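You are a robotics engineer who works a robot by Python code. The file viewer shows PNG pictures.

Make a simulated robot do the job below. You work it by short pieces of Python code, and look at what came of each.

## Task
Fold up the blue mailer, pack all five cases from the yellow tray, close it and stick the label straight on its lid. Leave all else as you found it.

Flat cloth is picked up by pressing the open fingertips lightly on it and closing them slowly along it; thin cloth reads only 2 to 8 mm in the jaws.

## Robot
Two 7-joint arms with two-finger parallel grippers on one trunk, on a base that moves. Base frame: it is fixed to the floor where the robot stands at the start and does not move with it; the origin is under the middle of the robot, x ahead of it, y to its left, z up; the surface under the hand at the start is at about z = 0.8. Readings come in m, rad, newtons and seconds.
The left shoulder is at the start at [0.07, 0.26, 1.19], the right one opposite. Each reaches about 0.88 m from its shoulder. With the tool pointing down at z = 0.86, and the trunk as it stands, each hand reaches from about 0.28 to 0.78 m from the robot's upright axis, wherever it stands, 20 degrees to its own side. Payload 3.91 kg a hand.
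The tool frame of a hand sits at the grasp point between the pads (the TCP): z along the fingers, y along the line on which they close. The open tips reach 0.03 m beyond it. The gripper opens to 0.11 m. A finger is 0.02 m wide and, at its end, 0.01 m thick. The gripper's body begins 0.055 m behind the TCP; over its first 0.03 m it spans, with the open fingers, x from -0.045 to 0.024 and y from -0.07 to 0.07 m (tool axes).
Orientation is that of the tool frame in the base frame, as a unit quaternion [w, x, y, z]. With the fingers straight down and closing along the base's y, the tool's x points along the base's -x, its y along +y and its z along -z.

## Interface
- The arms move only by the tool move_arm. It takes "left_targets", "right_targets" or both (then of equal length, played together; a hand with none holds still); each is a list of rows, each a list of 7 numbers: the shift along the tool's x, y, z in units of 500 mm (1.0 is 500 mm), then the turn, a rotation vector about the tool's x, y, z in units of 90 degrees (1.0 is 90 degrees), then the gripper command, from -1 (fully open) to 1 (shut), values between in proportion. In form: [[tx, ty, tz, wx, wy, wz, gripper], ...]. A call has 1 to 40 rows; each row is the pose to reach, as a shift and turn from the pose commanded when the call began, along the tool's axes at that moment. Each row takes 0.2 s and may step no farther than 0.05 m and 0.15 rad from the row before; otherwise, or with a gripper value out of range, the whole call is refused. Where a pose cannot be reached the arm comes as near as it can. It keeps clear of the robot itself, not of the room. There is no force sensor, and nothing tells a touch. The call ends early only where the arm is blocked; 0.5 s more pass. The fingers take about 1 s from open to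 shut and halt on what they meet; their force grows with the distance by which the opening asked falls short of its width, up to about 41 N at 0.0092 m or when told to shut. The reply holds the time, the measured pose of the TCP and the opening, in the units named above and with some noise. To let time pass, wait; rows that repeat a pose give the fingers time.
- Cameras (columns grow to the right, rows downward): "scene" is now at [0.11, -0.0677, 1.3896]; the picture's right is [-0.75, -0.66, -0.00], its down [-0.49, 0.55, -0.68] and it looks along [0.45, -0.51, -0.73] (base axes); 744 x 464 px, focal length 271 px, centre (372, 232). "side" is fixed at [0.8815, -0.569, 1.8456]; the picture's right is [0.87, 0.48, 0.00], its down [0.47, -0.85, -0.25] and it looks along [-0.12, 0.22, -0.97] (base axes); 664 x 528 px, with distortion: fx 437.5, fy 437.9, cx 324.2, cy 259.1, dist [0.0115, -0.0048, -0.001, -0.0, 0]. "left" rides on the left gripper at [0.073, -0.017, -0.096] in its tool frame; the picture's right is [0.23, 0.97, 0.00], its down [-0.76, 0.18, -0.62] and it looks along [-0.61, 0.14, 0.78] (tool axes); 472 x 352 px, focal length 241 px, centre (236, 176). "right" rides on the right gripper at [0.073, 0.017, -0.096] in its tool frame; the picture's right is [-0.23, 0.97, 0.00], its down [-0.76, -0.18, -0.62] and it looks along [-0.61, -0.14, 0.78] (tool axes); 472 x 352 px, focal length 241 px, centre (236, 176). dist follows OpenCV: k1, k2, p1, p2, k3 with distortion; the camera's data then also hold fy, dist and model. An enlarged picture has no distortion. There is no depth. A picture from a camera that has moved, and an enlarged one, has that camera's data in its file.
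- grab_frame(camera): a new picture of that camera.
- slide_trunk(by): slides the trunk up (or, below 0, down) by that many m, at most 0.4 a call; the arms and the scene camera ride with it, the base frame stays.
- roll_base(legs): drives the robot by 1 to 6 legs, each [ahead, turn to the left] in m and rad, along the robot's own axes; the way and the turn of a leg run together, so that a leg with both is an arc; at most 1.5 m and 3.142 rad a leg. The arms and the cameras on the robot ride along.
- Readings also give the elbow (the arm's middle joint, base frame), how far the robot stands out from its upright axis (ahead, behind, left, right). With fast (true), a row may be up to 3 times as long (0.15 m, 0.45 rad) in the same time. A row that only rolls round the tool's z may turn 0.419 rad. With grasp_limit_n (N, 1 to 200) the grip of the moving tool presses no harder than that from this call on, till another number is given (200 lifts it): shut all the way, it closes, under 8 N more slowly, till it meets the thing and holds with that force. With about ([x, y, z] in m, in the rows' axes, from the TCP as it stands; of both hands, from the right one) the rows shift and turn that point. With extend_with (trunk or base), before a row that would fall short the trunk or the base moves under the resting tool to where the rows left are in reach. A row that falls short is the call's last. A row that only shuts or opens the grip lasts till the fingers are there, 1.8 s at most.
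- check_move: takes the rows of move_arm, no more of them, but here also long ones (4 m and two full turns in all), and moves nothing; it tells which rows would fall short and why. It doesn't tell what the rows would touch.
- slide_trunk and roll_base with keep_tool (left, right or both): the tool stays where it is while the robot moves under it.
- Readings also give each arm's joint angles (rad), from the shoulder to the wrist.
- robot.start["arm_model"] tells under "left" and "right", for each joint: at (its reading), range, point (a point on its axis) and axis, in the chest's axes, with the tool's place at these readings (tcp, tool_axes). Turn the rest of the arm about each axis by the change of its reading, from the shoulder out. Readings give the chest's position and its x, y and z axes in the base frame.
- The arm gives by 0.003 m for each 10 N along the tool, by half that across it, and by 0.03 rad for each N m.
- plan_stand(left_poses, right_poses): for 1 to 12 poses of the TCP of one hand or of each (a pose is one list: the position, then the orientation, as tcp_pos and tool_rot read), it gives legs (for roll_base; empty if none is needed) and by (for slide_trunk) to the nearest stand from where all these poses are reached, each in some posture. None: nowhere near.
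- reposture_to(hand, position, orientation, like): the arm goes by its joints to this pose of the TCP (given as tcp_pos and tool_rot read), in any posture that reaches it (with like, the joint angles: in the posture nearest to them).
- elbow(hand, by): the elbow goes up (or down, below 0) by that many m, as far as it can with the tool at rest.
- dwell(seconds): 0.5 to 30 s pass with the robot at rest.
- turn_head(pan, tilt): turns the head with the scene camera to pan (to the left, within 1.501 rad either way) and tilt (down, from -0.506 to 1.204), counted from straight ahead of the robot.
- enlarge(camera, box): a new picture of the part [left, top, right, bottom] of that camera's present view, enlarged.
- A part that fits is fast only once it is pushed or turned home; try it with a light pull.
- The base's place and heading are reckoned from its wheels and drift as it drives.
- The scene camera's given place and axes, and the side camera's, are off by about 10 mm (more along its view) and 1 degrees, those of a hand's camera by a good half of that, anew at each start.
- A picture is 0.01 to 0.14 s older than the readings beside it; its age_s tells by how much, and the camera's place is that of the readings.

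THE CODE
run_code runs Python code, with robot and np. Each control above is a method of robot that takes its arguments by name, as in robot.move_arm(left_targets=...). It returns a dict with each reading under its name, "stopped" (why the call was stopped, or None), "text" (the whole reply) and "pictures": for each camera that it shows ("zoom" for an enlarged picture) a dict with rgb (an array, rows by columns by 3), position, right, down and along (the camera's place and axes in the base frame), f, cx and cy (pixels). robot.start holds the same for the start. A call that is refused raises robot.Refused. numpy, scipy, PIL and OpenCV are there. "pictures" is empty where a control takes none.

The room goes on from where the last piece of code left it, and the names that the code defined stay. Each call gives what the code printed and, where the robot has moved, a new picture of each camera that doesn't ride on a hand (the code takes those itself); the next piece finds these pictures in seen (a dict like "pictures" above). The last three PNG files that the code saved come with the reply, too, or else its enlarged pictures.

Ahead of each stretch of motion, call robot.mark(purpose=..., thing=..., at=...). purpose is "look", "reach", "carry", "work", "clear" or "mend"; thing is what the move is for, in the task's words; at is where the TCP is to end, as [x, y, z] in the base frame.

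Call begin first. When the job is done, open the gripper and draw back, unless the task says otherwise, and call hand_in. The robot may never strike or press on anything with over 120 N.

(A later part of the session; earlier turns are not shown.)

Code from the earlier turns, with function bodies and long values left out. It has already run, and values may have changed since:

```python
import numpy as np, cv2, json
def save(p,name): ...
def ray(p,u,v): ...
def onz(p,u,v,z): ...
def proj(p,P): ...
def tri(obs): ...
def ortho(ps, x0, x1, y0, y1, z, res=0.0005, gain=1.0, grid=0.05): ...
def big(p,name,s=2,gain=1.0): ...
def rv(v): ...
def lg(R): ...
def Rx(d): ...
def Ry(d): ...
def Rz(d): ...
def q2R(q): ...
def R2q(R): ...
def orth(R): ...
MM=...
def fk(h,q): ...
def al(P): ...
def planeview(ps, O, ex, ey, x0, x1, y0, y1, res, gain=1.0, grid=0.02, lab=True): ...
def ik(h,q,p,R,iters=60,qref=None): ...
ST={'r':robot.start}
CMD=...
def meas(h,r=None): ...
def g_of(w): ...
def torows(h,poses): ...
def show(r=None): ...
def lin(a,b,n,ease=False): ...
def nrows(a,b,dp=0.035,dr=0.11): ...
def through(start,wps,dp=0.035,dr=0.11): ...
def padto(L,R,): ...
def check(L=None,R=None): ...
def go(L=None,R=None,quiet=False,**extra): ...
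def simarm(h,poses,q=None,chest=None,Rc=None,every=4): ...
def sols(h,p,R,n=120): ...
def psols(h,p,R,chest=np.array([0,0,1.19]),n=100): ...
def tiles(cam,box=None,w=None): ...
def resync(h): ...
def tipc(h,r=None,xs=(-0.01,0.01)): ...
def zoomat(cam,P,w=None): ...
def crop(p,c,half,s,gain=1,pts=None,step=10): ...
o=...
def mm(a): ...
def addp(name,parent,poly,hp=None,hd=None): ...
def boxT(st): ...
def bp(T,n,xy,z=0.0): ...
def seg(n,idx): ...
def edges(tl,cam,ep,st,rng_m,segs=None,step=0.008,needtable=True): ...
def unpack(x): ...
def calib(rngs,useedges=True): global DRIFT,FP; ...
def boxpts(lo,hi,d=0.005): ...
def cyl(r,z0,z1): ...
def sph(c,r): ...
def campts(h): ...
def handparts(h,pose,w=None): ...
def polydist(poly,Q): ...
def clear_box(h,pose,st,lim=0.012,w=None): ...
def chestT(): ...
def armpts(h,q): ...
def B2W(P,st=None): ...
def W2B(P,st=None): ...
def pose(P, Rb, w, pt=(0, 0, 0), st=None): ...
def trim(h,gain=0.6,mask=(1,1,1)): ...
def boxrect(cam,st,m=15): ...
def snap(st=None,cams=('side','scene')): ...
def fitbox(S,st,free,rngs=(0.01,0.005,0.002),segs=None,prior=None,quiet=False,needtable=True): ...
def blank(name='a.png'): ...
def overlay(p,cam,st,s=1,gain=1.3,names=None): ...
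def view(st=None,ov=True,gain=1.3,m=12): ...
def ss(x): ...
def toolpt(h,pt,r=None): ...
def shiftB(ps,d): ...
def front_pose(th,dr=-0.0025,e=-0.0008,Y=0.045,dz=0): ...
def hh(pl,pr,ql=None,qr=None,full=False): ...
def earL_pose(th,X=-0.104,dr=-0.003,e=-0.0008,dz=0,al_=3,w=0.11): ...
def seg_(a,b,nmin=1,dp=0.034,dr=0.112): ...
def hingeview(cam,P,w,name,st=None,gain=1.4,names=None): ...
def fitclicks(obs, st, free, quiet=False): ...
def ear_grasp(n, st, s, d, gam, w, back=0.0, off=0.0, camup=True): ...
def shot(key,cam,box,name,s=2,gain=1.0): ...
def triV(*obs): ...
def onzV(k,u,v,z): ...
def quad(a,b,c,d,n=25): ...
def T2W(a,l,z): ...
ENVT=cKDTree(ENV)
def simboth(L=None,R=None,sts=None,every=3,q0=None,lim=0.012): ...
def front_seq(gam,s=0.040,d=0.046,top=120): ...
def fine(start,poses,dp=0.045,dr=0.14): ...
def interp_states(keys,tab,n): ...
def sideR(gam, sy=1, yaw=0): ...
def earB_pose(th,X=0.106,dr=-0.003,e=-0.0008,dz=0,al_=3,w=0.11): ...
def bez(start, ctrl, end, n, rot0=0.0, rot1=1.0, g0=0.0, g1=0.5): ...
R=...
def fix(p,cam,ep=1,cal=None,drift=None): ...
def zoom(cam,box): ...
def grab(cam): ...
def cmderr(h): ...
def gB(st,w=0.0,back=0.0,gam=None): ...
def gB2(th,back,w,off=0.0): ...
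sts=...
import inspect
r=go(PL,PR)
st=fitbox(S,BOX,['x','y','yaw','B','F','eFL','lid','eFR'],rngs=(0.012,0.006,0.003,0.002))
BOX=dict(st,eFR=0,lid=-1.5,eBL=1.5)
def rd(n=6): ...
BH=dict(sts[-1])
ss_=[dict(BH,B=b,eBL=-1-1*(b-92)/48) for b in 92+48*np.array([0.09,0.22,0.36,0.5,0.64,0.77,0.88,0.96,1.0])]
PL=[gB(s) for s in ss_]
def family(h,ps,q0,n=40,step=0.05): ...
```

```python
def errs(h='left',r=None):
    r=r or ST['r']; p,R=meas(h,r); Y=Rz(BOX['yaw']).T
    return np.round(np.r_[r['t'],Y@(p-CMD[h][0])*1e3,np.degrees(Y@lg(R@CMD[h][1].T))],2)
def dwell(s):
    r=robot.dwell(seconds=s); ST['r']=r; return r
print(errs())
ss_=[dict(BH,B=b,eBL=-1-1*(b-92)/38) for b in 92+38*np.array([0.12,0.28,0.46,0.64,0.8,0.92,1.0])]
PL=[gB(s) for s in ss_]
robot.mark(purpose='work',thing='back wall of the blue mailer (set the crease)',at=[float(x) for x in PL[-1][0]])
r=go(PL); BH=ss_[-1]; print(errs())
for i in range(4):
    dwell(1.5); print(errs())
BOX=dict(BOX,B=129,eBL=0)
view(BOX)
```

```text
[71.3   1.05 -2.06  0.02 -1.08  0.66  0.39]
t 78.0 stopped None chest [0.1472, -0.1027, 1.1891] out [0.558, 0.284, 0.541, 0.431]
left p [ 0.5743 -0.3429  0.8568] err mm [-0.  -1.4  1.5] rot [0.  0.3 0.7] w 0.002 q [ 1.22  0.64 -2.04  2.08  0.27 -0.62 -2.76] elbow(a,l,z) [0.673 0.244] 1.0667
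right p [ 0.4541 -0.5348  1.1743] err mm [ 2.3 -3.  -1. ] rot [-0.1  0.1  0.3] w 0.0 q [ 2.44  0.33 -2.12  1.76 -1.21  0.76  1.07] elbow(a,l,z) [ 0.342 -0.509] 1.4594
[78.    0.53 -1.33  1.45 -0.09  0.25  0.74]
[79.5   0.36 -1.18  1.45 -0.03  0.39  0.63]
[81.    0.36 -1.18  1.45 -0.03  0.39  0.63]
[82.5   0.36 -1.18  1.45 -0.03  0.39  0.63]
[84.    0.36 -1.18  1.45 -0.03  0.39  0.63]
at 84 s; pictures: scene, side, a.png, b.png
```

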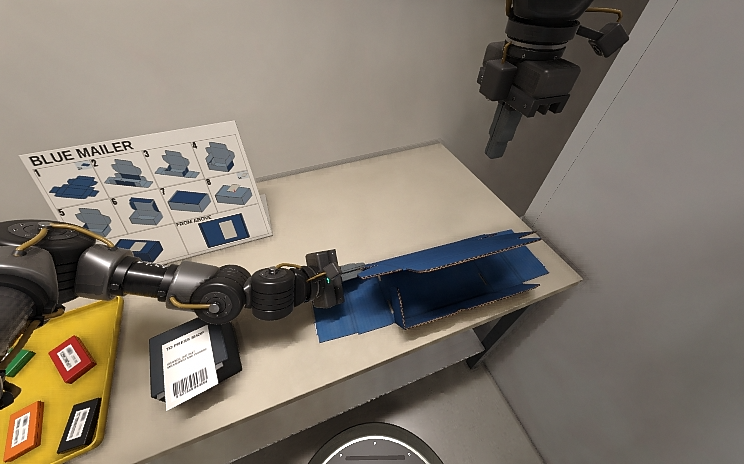

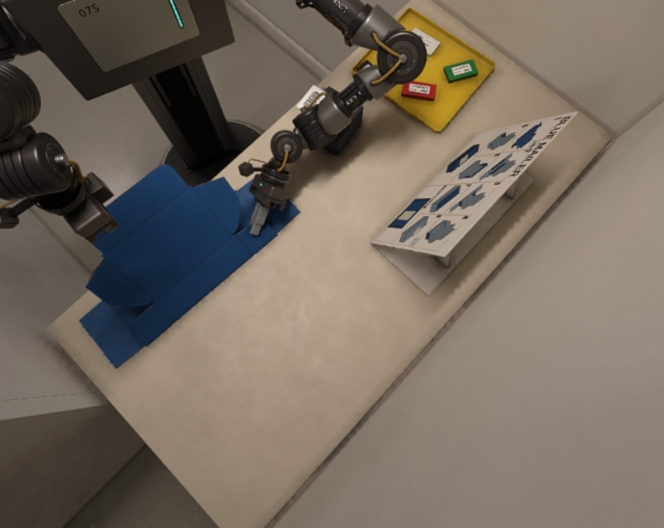

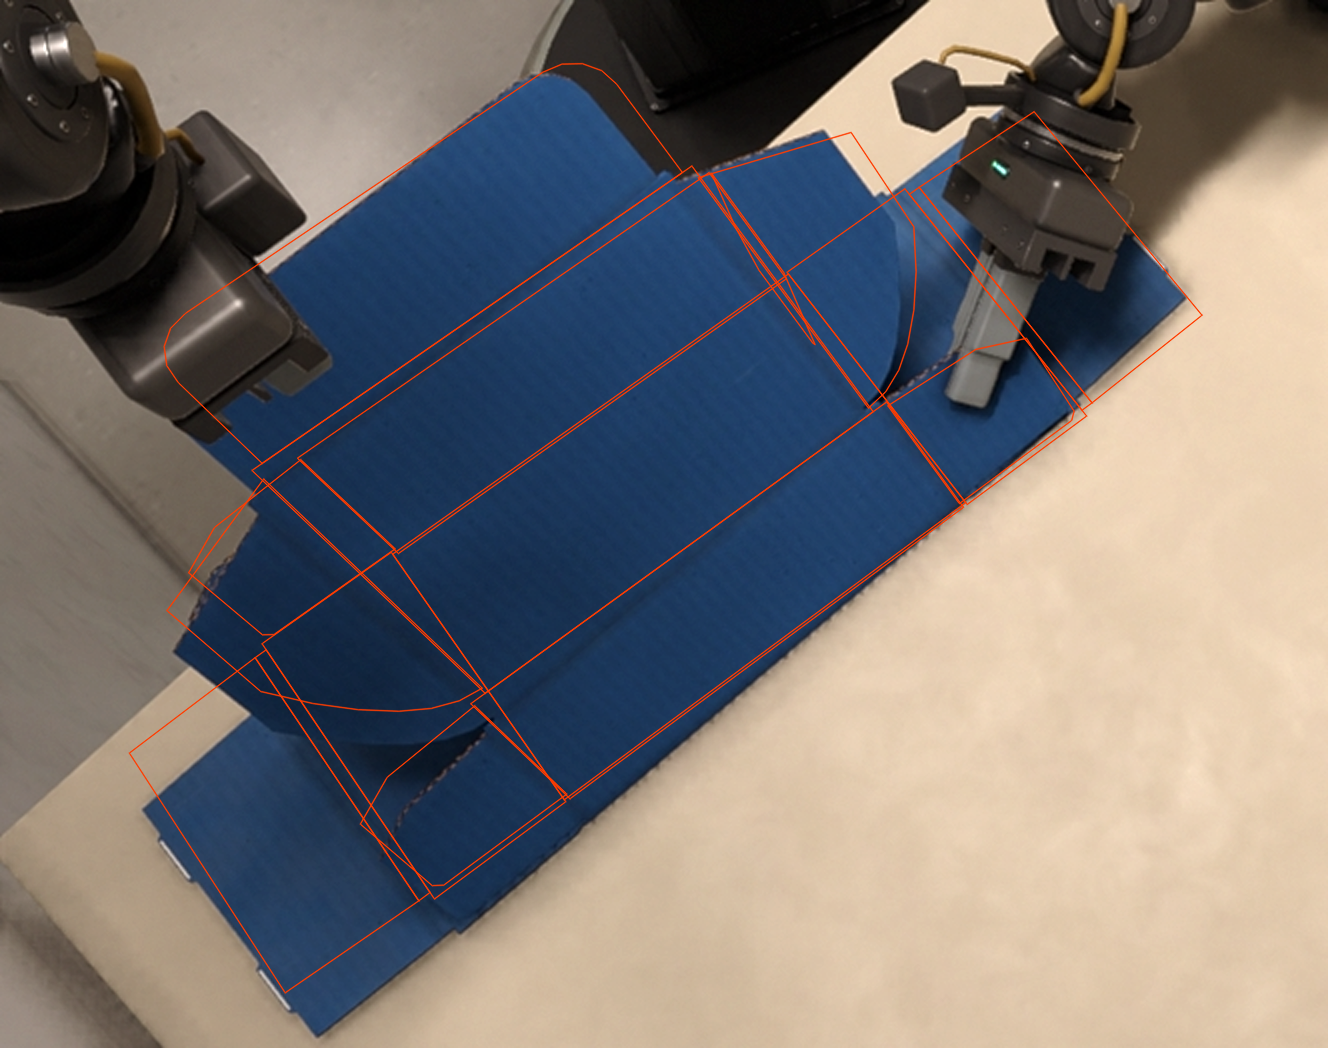

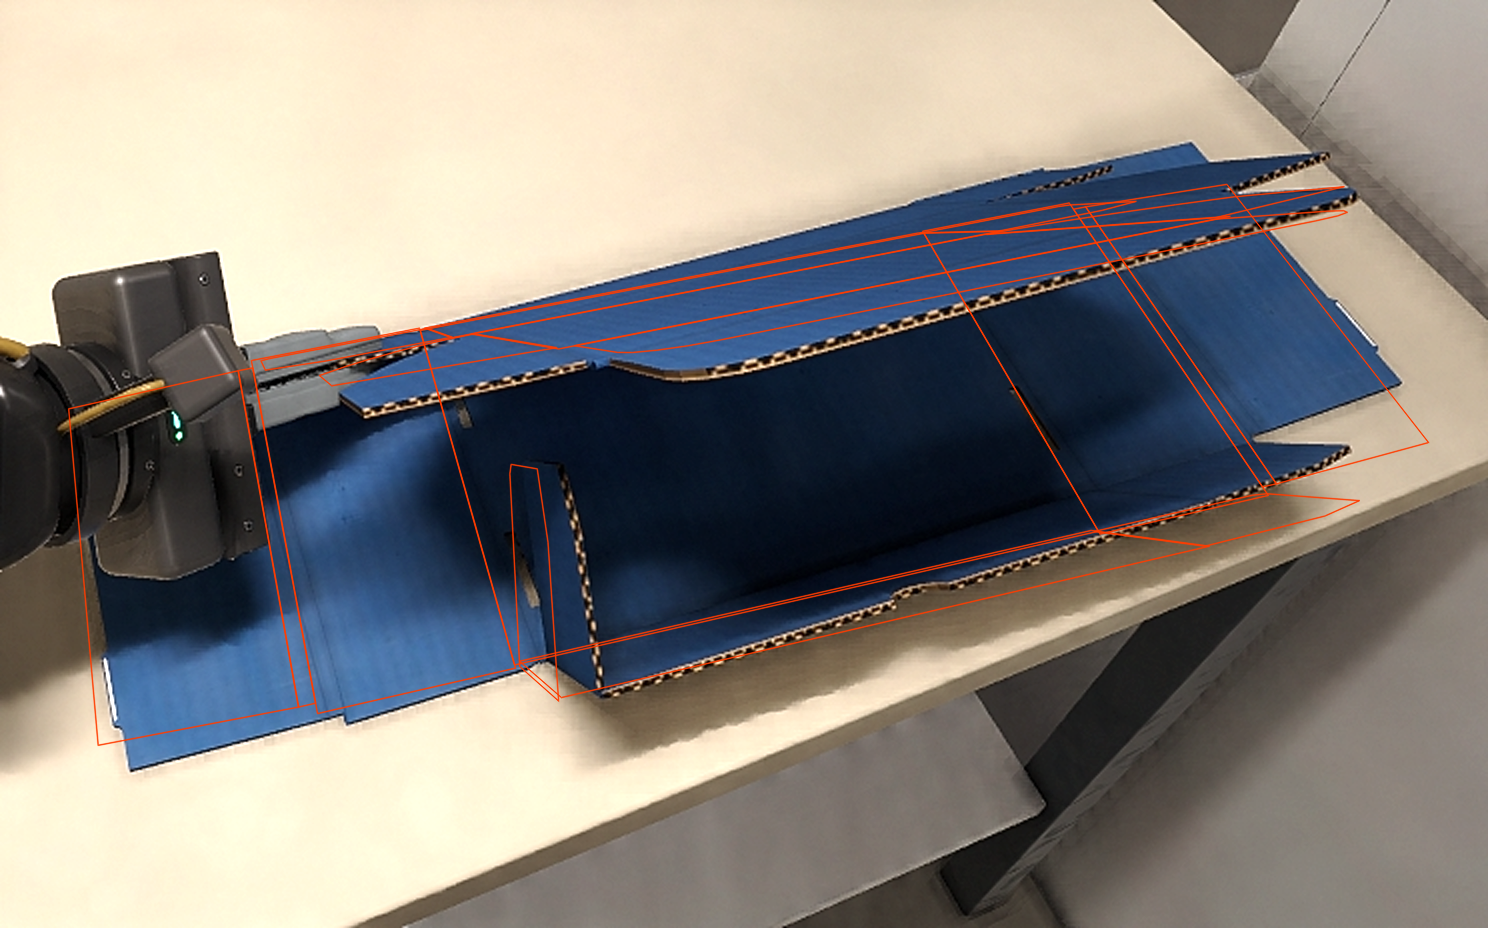

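```python
ss_=[dict(BH,B=b,eBL=-2+4*(130-b)/42) for b in 130-42*np.array([0.1,0.25,0.42,0.58,0.74,0.87,0.96,1.0,1.0,1.0,1.0])]
ws=[0,0,0,0,0,0,0.012,0.035,0.06,0.085,0.085]
PL=[gB(s,w) for s,w in zip(ss_,ws)]
simboth(PL,None,ss_,every=2)
robot.mark(purpose='work',thing='back wall of the blue mailer (back to upright)',at=[float(x) for x in PL[-1][0]])
r=go(PL); BH=ss_[-1]; print(errs())
BOX=dict(BOX,B=75,eBL=5,yaw=-20,x=0.475,y=-0.4977)
view(BOX)
```

```text
0  hh 0.271  l q[ 1.3  0.6 -2.   2.1  0.2 -0.6 -2.6] ENV 0.039 {'f+:eBL': -1.5, 'f-:eBL': -1.5, 'cam:wL': 9.1}
2  hh 0.267  l q[ 1.4  0.7 -2.   2.   0.  -0.4 -2.3] {'f+:eBL': -1.5, 'f-:eBL': -1.5, 'cam:wL': 9.1}
4  hh 0.270  l q[ 1.4  0.6 -2.   1.9 -0.1 -0.2 -2. ] {'f+:eBL': -1.5, 'f-:eBL': -1.5, 'cam:wL': 9.1}
6  hh 0.276  l q[ 1.4  0.6 -2.   1.9 -0.2 -0.1 -1.8] {'f+:eBL': 4.5, 'f-:eBL': 4.5, 'cam:wL': 9.2}
8  hh 0.277  l q[ 1.4  0.6 -2.   1.8 -0.2 -0.  -1.8] {'cam:wL': 9.2}
10  hh 0.277  l q[ 1.4  0.6 -2.   1.8 -0.2 -0.  -1.8] {'cam:wL': 9.2}
t 86.7 stopped None chest [0.1472, -0.1036, 1.1877] out [0.587, 0.284, 0.54, 0.431]
left p [ 0.6135 -0.3571  0.8703] err mm [-0.8 -0.9  0.3] rot [-0.1  0.4  0.1] w 0.0849 q [ 1.42  0.64 -1.97  1.84 -0.17 -0.04 -1.8 ] elbow(a,l,z) [0.692 0.236] 1.1287
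right p [ 0.454  -0.5347  1.1742] err mm [ 2.2 -2.9 -1.1] rot [-0.1  0.1  0.3] w 0.0 q [ 2.44  0.33 -2.12  1.76 -1.21  0.76  1.07] elbow(a,l,z) [ 0.342 -0.507] 1.4607
[86.7  -0.4  -1.14  0.28 -0.21  0.31  0.14]
at 87 s; pictures: scene, side, a.png, b.png
```

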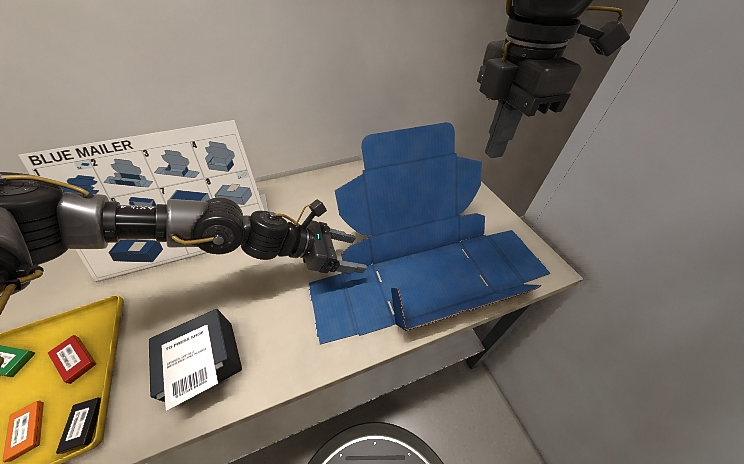

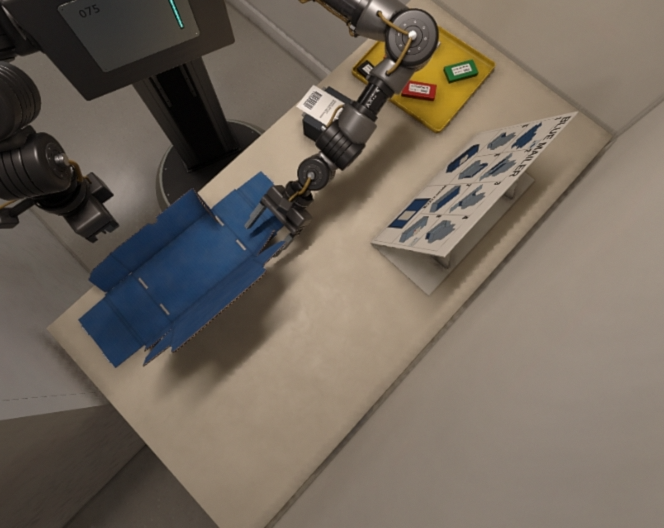

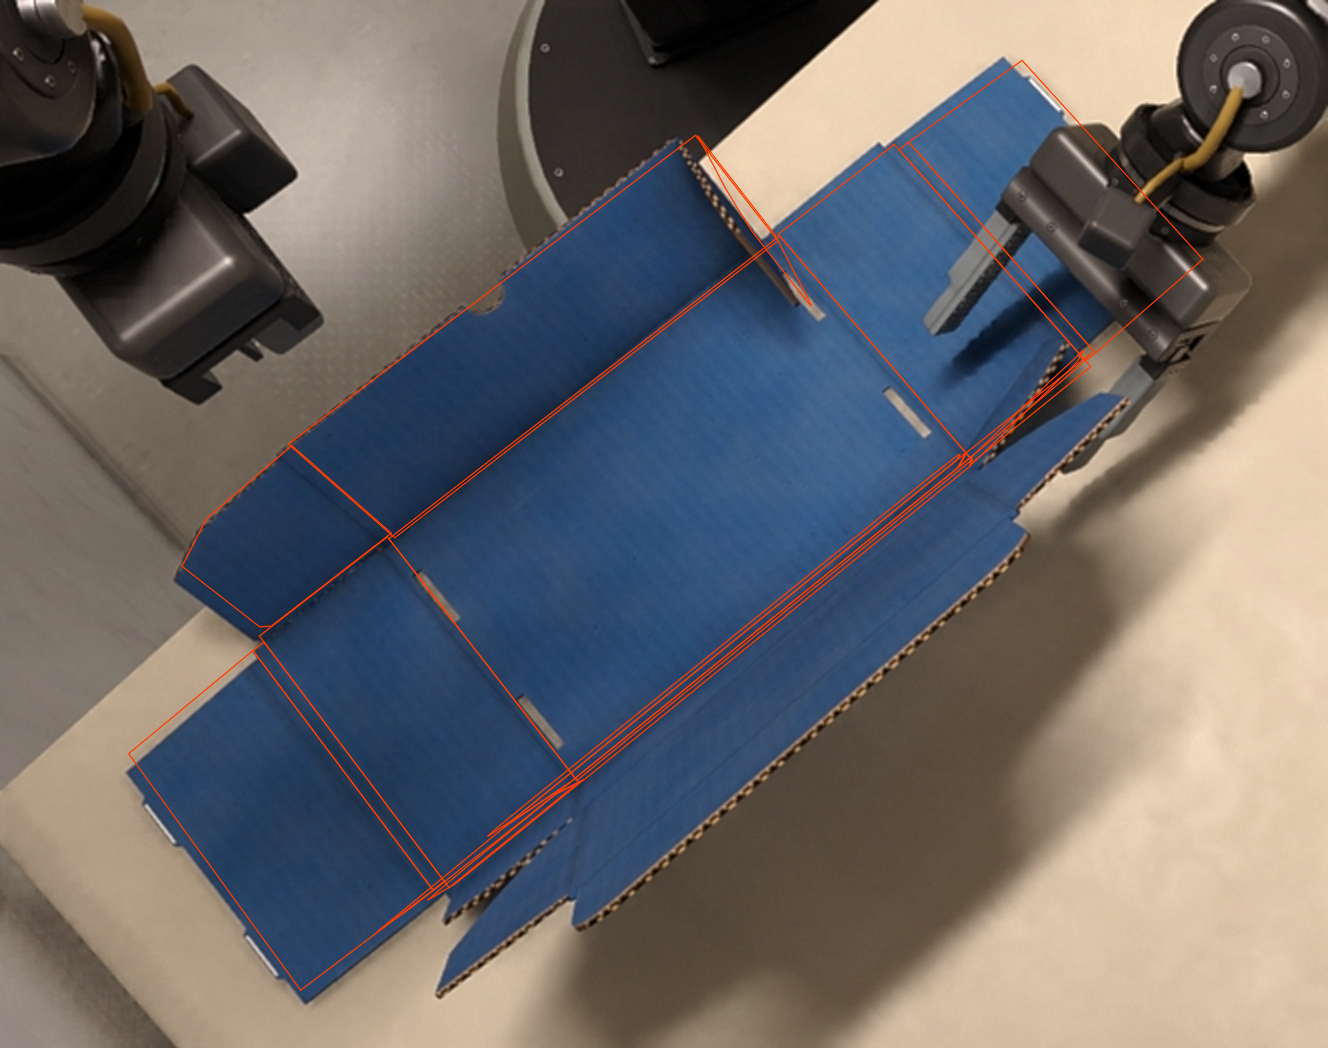

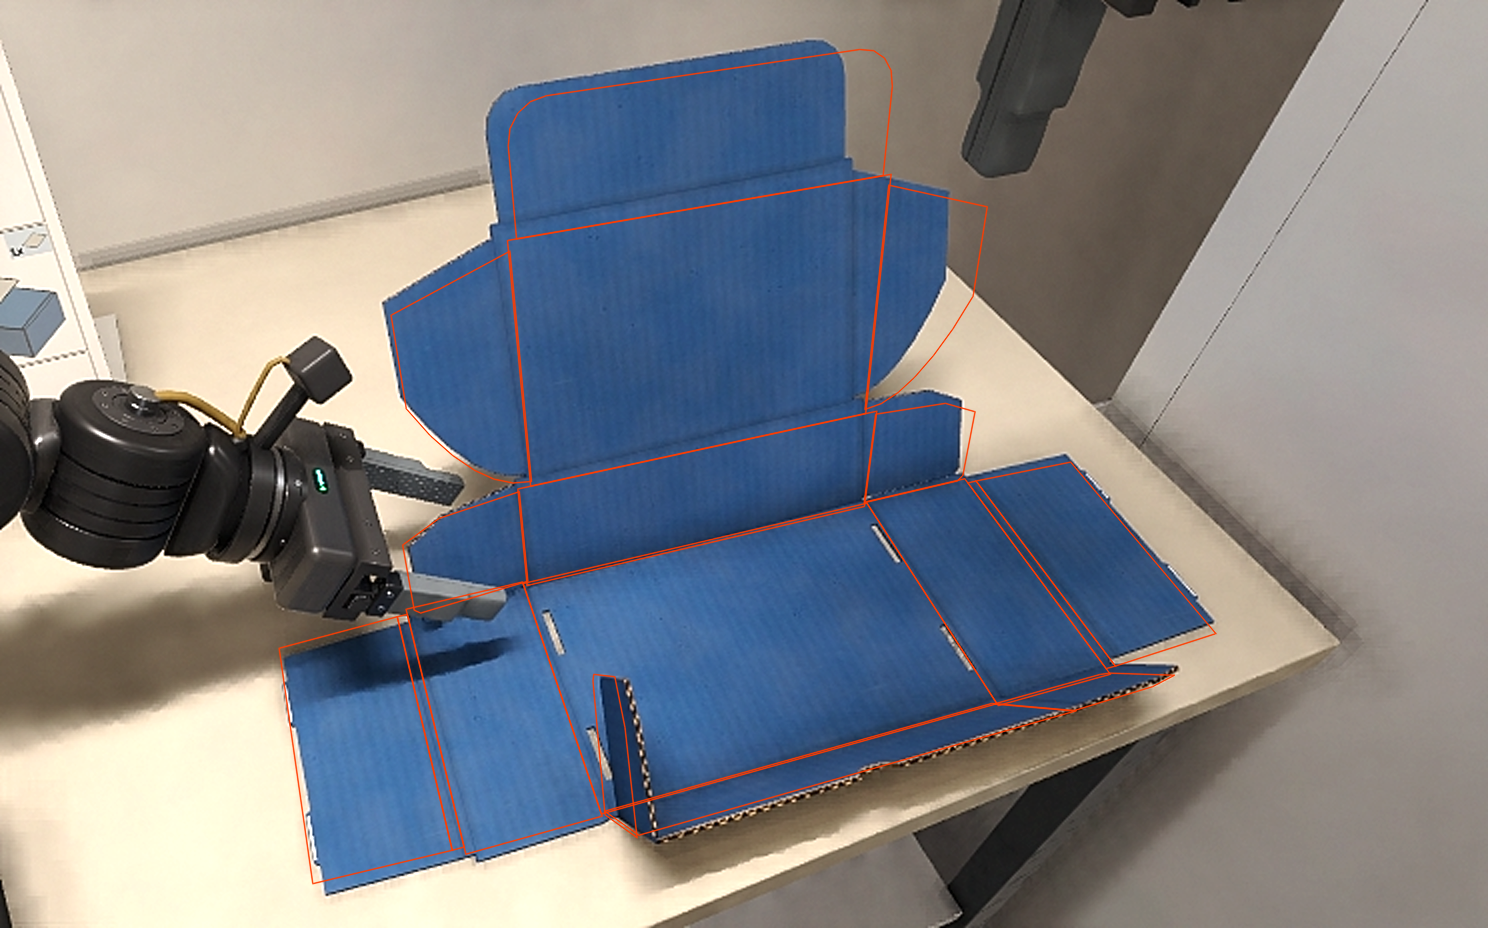

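```python
S=snap(BOX)
st=dict(BOX,B=70,lid=-3,eBL=15,yaw=-18.8,x=0.474,y=-0.502)
st=fitbox(S,st,['x','y','yaw','B','F','lid','eBL'],rngs=(0.012,0.006,0.003,0.002))
st=fitbox(S,st,['x','y','yaw','B','F','lid','eBL','tuck','wL','wR','eBR','eFL'],rngs=(0.003,0.002))
view(st)
```

```text
n {'F': 41, 'tuck': 35, 'wL': 26, 'iL': 32, 'eBR': 16, 'eFR': 26, 'wR': 34, 'iR': 52, 'eBL': 8} med mm 0.21 {'x': 0.4731, 'y': -0.5012, 'yaw': -18.4718, 'B': 65.0531, 'F': 56.9306, 'lid': -0.0404, 'eBL': 12.6473}
n {'F': 41, 'tuck': 35, 'wL': 26, 'iL': 32, 'eBR': 16, 'eFR': 26, 'wR': 34, 'iR': 52, 'eBL': 8} med mm 0.20 {'x': 0.4732, 'y': -0.5012, 'yaw': -18.4833, 'B': 64.5341, 'F': 56.9216, 'lid': 0.6487, 'eBL': 13.2174, 'tuck': 0.138, 'wL': 0.5802, 'wR': 0.3059, 'eBR': 0.2898, 'eFL': 98.7375}
at 87 s; pictures: a.png, b.png
```

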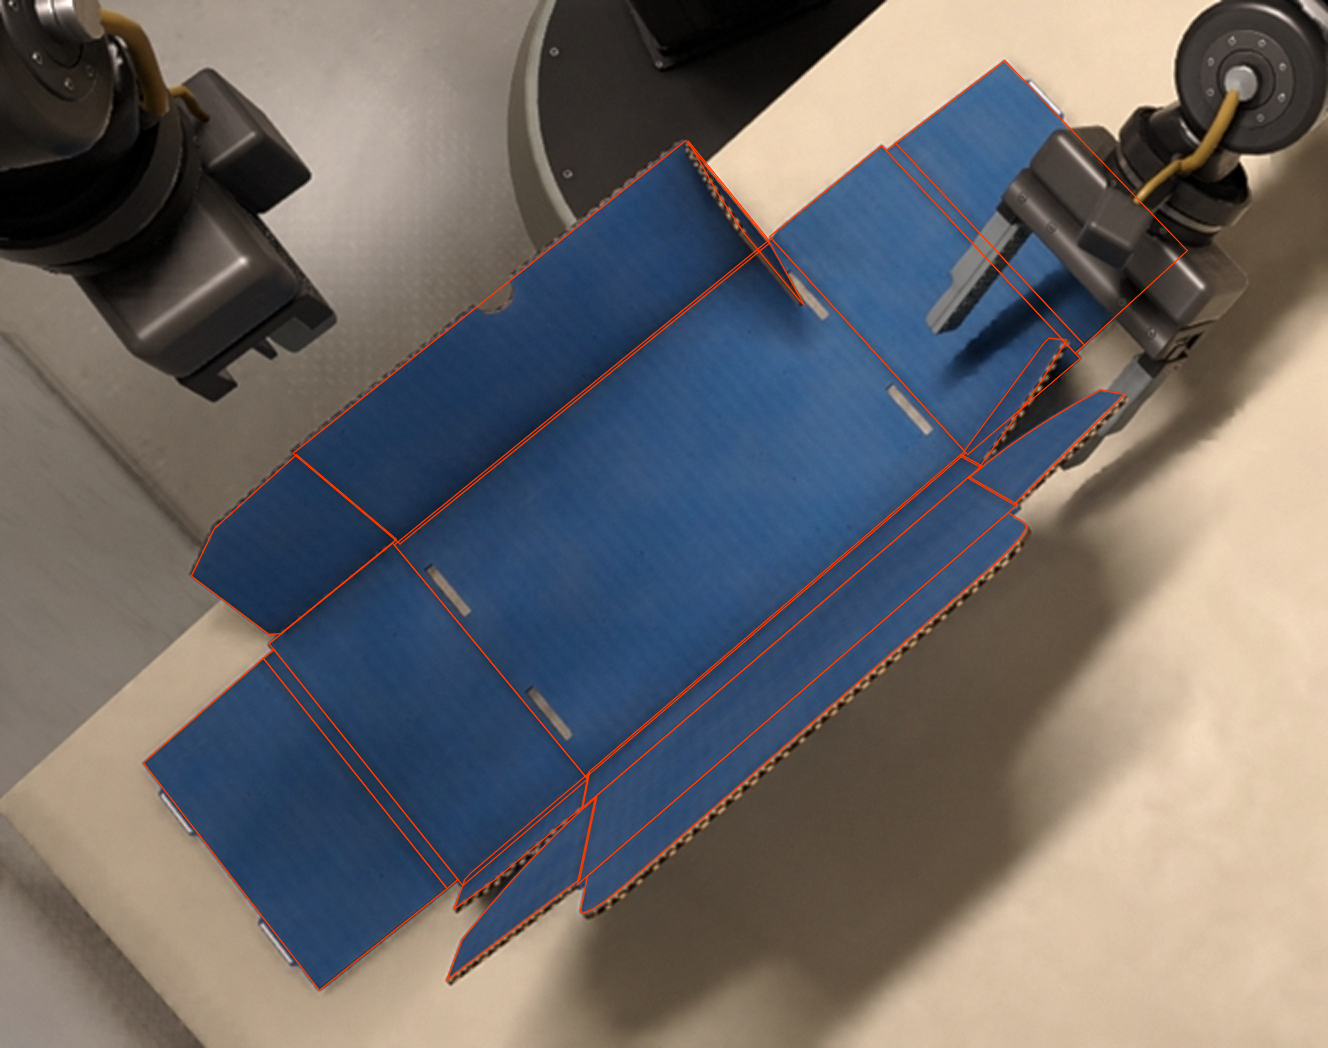

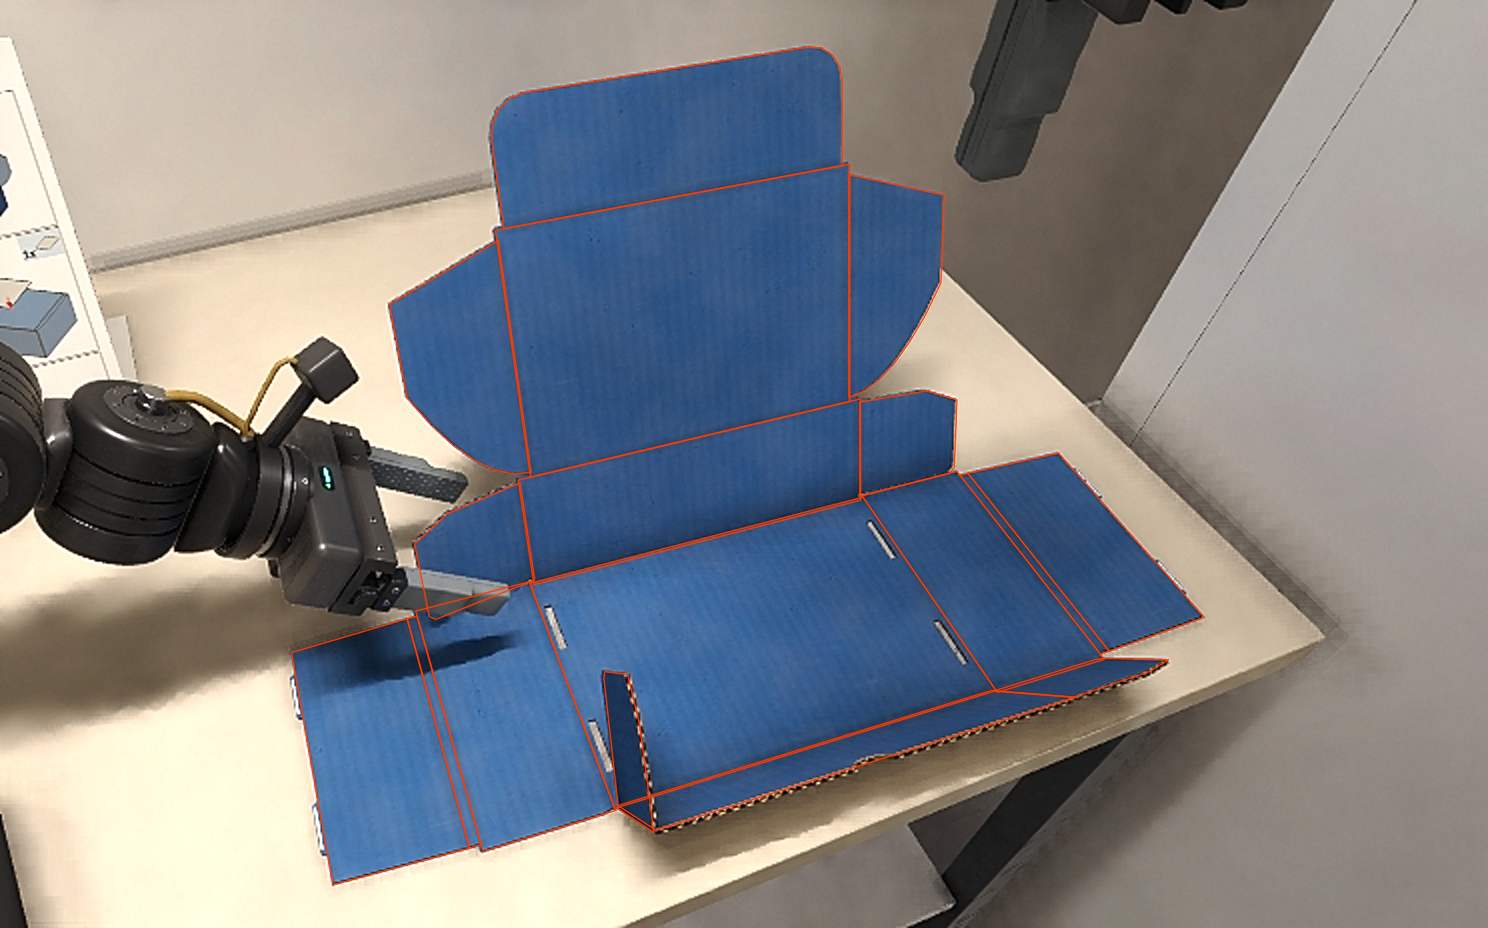

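```python
BOX=dict(st,tuck=0,wL=0,wR=0,eBR=0,lid=0.3,B=64.8)
c,Rc=chestT()
def evalpose(h,ps,stt,q0,lim=0.02,skip=()):
    q,e=ik(h,q0,Rc.T@(ps[0]-c),Rc.T@ps[1],200)
    ap,pts=armpts(h,q); A=np.vstack(list(handparts(h,ps).values())+[ap])
    cb={k:v for k,v in clear_box(h,ps,stt,lim).items() if not any(k.endswith(':'+s_) and k[0]=='f' for s_ in skip)}
    return q,e,ENVT.query(A)[0].min(),cb
q00=np.array([1.3,0.6,-2.1,2.0,0.3,-0.6,-2.7])
for gam,s_,d_ in((35,0.034,0.051),(35,0.045,0.045),(25,0.042,0.05),(15,0.04,0.055)):
    print('gam',gam,s_,d_, 'at start',evalpose('left',ear_grasp('eBL',BOX,s_,d_,gam,0),BOX,np.array(ST['r']['left_joint angles']),skip=('eBL',))[1:])
    for e_ in(-25,-35,-45):
        stt=dict(BOX,B=160,eBL=e_,lid=-28,F=46)
        q,e,env,cb=evalpose('left',ear_grasp('eBL',stt,s_,d_,gam,0),stt,q00,skip=('eBL',))
        print('  e',e_,np.round(q,2),'ik %.4f env %.3f'%(e,env),cb)
```

```text
gam 35 0.034 0.051 at start (np.float64(6.968536147916483e-05), np.float64(0.12773143489570346), {'cam:wL': 10.4})
  e -25 [ 1.53  0.37 -2.34  2.15  0.16 -0.95 -2.9 ] ik 0.0330 env 0.090 {'cam:wL': -1.0}
  e -35 [ 1.6   0.34 -2.38  2.15  0.07 -0.91 -2.89] ik 0.0002 env 0.116 {'cam:wL': -0.4}
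  e -45 [ 1.67  0.28 -2.23  2.12 -0.41 -0.8  -2.6 ] ik 0.0000 env 0.161 {'cam:wL': -1.4}
gam 35 0.045 0.045 at start (np.float64(3.40884275056581e-05), np.float64(0.1186814420172103), {})
  e -25 [ 1.55  0.4  -2.34  2.15  0.15 -0.93 -2.9 ] ik 0.0348 env 0.084 {'cam:wL': 2.4}
  e -35 [ 1.61  0.37 -2.39  2.16  0.08 -0.88 -2.91] ik 0.0001 env 0.113 {'cam:wL': -1.1}
  e -45 [ 1.68  0.31 -2.24  2.13 -0.4  -0.78 -2.62] ik 0.0000 env 0.159 {'cam:wL': -0.2}
gam 25 0.042 0.05 at start (np.float64(4.163079085509231e-06), np.float64(0.0741931291625764), {})
  e -25 [ 1.58  0.45 -2.34  2.1   0.15 -0.64 -2.9 ] ik 0.0442 env 0.076 {}
  e -35 [ 1.65  0.42 -2.38  2.1   0.07 -0.61 -2.9 ] ik 0.0107 env 0.115 {'cam:wL': 18.1}
  e -45 [ 1.67  0.4  -2.24  2.08 -0.26 -0.53 -2.79] ik 0.0001 env 0.156 {'cam:wL': 16.7}
gam 15 0.04 0.055 at start (np.float64(3.4404554811257942e-06), np.float64(0.027862467475413384), {})
  e -25 [ 1.58  0.49 -2.35  2.01  0.18 -0.35 -2.9 ] ik 0.0514 env 0.070 {'body:iL': 19.3}
  e -35 [ 1.66  0.44 -2.39  2.02  0.09 -0.33 -2.9 ] ik 0.0186 env 0.110 {}
  e -45 [ 1.66  0.45 -2.24  2.   -0.19 -0.26 -2.88] ik 0.0000 env 0.153 {}
at 87 s; pictures: none, as the robot has not moved
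```

```python
gb,sb,db=27,0.043,0.05
def lidF(B):  # lid riding on the front-left ear
    u=np.clip((B-140)/20,0,1); return dict(lid=0.3-30*u,F=57-11*u)
for e_ in(-45,-50,-55):
    print('e',e_)
    for l_ in(-10,-25,-35,-50):
        stt=dict(BOX,B=160,eBL=e_,lid=l_,F=46)
        q,e,env,cb=evalpose('left',gB(stt),stt,q00,lim=0.03,skip=('eBL',)); print('  lid',l_,np.round(q,2),'ik %.4f env %.3f'%(e,env),cb)
s0=dict(BOX)
pre=[gB(s0,0.03),gB(s0,0.0)]
PL=lin(CMD['left'],pre[0],5,True)+[gB(s0,0.012),pre[1],pre[1]]
n0=len(PL)
tab=[(64.8,13),(85,5),(105,-4),(120,-16),(135,-31),(150,-44),(160,-50)]
bend=[dict(s,**lidF(s['B'])) for s in interp_states(['B','eBL'],tab,18)]
PL+=[gB(s) for s in bend]; sts=[s0]*n0+bend
print(len(PL),len(fine(CMD['left'],PL,0.05,0.149)))
simboth(PL,None,sts,every=1)
check(PL)
```

```text
e -45
  lid -10 [ 1.67  0.39 -2.24  2.09 -0.28 -0.58 -2.76] ik 0.0001 env 0.157 {}
  lid -25 [ 1.67  0.39 -2.24  2.09 -0.28 -0.58 -2.76] ik 0.0001 env 0.157 {'cam:wL': 17.1}
  lid -35 [ 1.67  0.39 -2.24  2.09 -0.28 -0.58 -2.76] ik 0.0001 env 0.157 {'cam:wL': 7.9}
  lid -50 [ 1.67  0.39 -2.24  2.09 -0.28 -0.58 -2.76] ik 0.0001 env 0.157 {'body:wL': 27.9, 'cam:wL': 3.2}
e -50
  lid -10 [ 1.73  0.32 -2.24  2.07 -0.39 -0.52 -2.67] ik 0.0000 env 0.178 {}
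  lid -25 [ 1.73  0.32 -2.24  2.07 -0.39 -0.52 -2.67] ik 0.0000 env 0.178 {'cam:wL': 20.0}
  lid -35 [ 1.73  0.32 -2.24  2.07 -0.39 -0.52 -2.67] ik 0.0000 env 0.178 {'cam:wL': 7.6}
  lid -50 [ 1.73  0.32 -2.24  2.07 -0.39 -0.52 -2.67] ik 0.0000 env 0.178 {'body:wL': 28.1, 'cam:wL': 1.7}
e -55
  lid -10 [ 1.78  0.26 -2.23  2.04 -0.48 -0.44 -2.61] ik 0.0002 env 0.198 {}
  lid -25 [ 1.78  0.26 -2.23  2.04 -0.48 -0.44 -2.61] ik 0.0002 env 0.198 {'cam:wL': 24.4}
  lid -35 [ 1.78  0.26 -2.23  2.04 -0.48 -0.44 -2.61] ik 0.0002 env 0.198 {'cam:wL': 8.5}
  lid -50 [ 1.78  0.26 -2.23  2.04 -0.48 -0.44 -2.61] ik 0.0002 env 0.198 {'body:wL': 28.6, 'cam:wL': 0.7}
26 26
0  hh 0.283  l q[ 1.4  0.6 -2.   1.8 -0.2 -0.  -1.7] {}
1  hh 0.293  l q[ 1.4  0.7 -1.9  1.8 -0.2 -0.  -1.7] {}
2  hh 0.305  l q[ 1.4  0.7 -1.9  1.8 -0.1  0.  -1.6] {}
3  hh 0.317  l q[ 1.3  0.7 -1.9  1.8 -0.1  0.  -1.5] {}
4  hh 0.324  l q[ 1.3  0.7 -1.9  1.8 -0.1  0.  -1.4] {}
5  hh 0.324  l q[ 1.3  0.7 -1.9  1.8 -0.1  0.  -1.4] {'f+:eBL': 4.5, 'f-:eBL': 4.5}
6  hh 0.324  l q[ 1.3  0.7 -1.9  1.8 -0.1  0.  -1.4] {'f+:eBL': -1.5, 'f-:eBL': -1.5}
7  hh 0.324  l q[ 1.3  0.7 -1.9  1.8 -0.1  0.  -1.4] {'f+:eBL': -1.5, 'f-:eBL': -1.5}
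8  hh 0.317  l q[ 1.3  0.7 -1.9  1.8 -0.1 -0.  -1.6] {'f+:eBL': -1.5, 'f-:eBL': -1.5}
9  hh 0.310  l q[ 1.3  0.7 -1.9  1.9 -0.1 -0.  -1.7] {'f+:eBL': -1.5, 'f-:eBL': -1.5}
10  hh 0.305  l q[ 1.3  0.7 -1.9  1.9 -0.  -0.1 -1.8] {'f+:eBL': -1.5, 'f-:eBL': -1.5}
11  hh 0.300  l q[ 1.3  0.7 -2.   1.9 -0.  -0.1 -1.9] ENV 0.060 {'f+:eBL': -1.5, 'f-:eBL': -1.5}
12  hh 0.297  l q[ 1.3  0.7 -2.   1.9  0.  -0.1 -2. ] ENV 0.057 {'f+:eBL': -1.5, 'f-:eBL': -1.5}
13  hh 0.295  l q[ 1.3  0.7 -2.   1.9  0.  -0.1 -2.1] ENV 0.055 {'f+:eBL': -1.5, 'f-:eBL': -1.5}
14  hh 0.293  l q[ 1.3  0.7 -2.   1.9  0.  -0.1 -2.2] ENV 0.055 {'f+:eBL': -1.5, 'f-:eBL': -1.5}
15  hh 0.287  l q[ 1.3  0.7 -2.   1.9  0.  -0.1 -2.3] {'f+:eBL': -1.5, 'f-:eBL': -1.5}
16  hh 0.281  l q[ 1.4  0.7 -2.   1.9 -0.  -0.1 -2.4] {'f+:eBL': -1.5, 'f-:eBL': -1.5}
17  hh 0.276  l q[ 1.4  0.7 -2.1  1.9 -0.  -0.1 -2.5] {'f+:eBL': -1.5, 'f-:eBL': -1.5}
18  hh 0.270  l q[ 1.4  0.6 -2.1  1.9 -0.1 -0.1 -2.5] {'f+:eBL': -1.5, 'f-:eBL': -1.5}
19  hh 0.265  l q[ 1.5  0.6 -2.1  1.9 -0.1 -0.1 -2.6] {'f+:eBL': -1.5, 'f-:eBL': -1.5}
20  hh 0.260  l q[ 1.5  0.6 -2.1  1.9 -0.2 -0.2 -2.6] {'f+:eBL': -1.5, 'f-:eBL': -1.5}
21  hh 0.256  l q[ 1.6  0.6 -2.1  2.  -0.2 -0.2 -2.7] {'f+:eBL': -1.5, 'f-:eBL': -1.5}
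22  hh 0.254  l q[ 1.6  0.5 -2.1  2.  -0.3 -0.3 -2.7] {'f+:eBL': -1.5, 'f-:eBL': -1.5}
23  hh 0.253  l q[ 1.6  0.5 -2.2  2.  -0.3 -0.3 -2.7] {'f+:eBL': -1.5, 'f-:eBL': -1.5}
24  hh 0.255  l q[ 1.7  0.4 -2.2  2.  -0.4 -0.4 -2.7] {'f+:eBL': -1.5, 'f-:eBL': -1.5}
25  hh 0.255  l q[ 1.7  0.3 -2.2  2.1 -0.4 -0.5 -2.7] {'f+:eBL': -1.5, 'f-:eBL': -1.5, 'cam:wL': 11.6}
every row is in reach
at 87 s; pictures: scene, side
```

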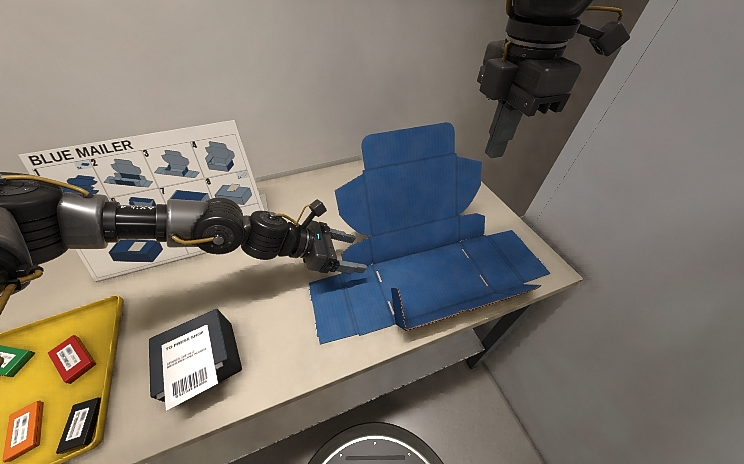

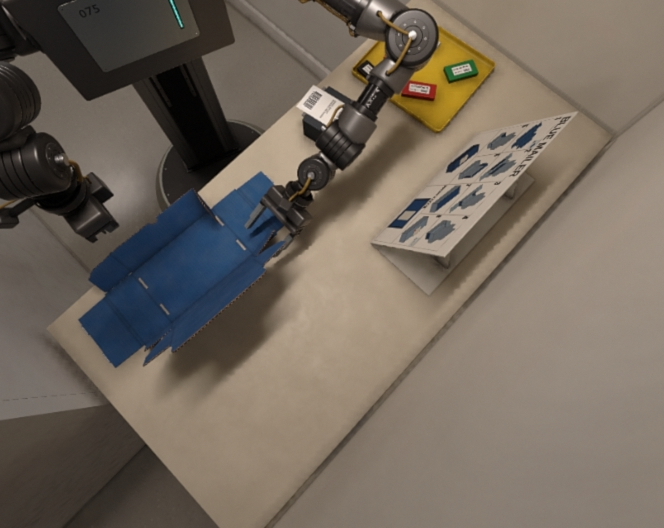

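```python
PL=lin(CMD['left'],gB(s0,0.024),5,True)+[gB(s0,0.0)]
robot.mark(purpose='reach',thing='back-left ear of the blue mailer',at=[float(x) for x in PL[-1][0]])
r=go(PL,quiet=True,grasp_limit_n=200); print(r['left_gripper_width'],errs())
assert not r['stopped'] and 0.001<r['left_gripper_width']<0.005
PL=[gB(s) for s in bend]
robot.mark(purpose='work',thing='back wall of the blue mailer (set the crease)',at=[float(x) for x in PL[-1][0]])
r=go(PL); BH=bend[-1]; print(errs())
BOX=dict(BH)
view(BOX)
```

```text
0.002 [88.8   0.12 -0.21  0.96 -0.33  0.29  0.23]
t 92.9 stopped None chest [0.1481, -0.1028, 1.1907] out [0.557, 0.284, 0.443, 0.432]
left p [ 0.5647 -0.3576  0.8796] err mm [ 0.6 -2.3  5.9] rot [-0.8  1.9  0.6] w 0.0051 q [ 1.7   0.36 -2.18  2.06 -0.41 -0.5  -2.68] elbow(a,l,z) [0.704 0.132] 1.2229
right p [ 0.4534 -0.535   1.1742] err mm [ 1.6 -3.2 -1.1] rot [-0.1  0.1  0.3] w 0.0 q [ 2.44  0.33 -2.12  1.76 -1.21  0.75  1.08] elbow(a,l,z) [ 0.341 -0.508] 1.4601
[92.9   1.35 -2.02  5.86 -1.32  1.59  0.56]
at 94 s; pictures: scene, side, a.png, b.png
```

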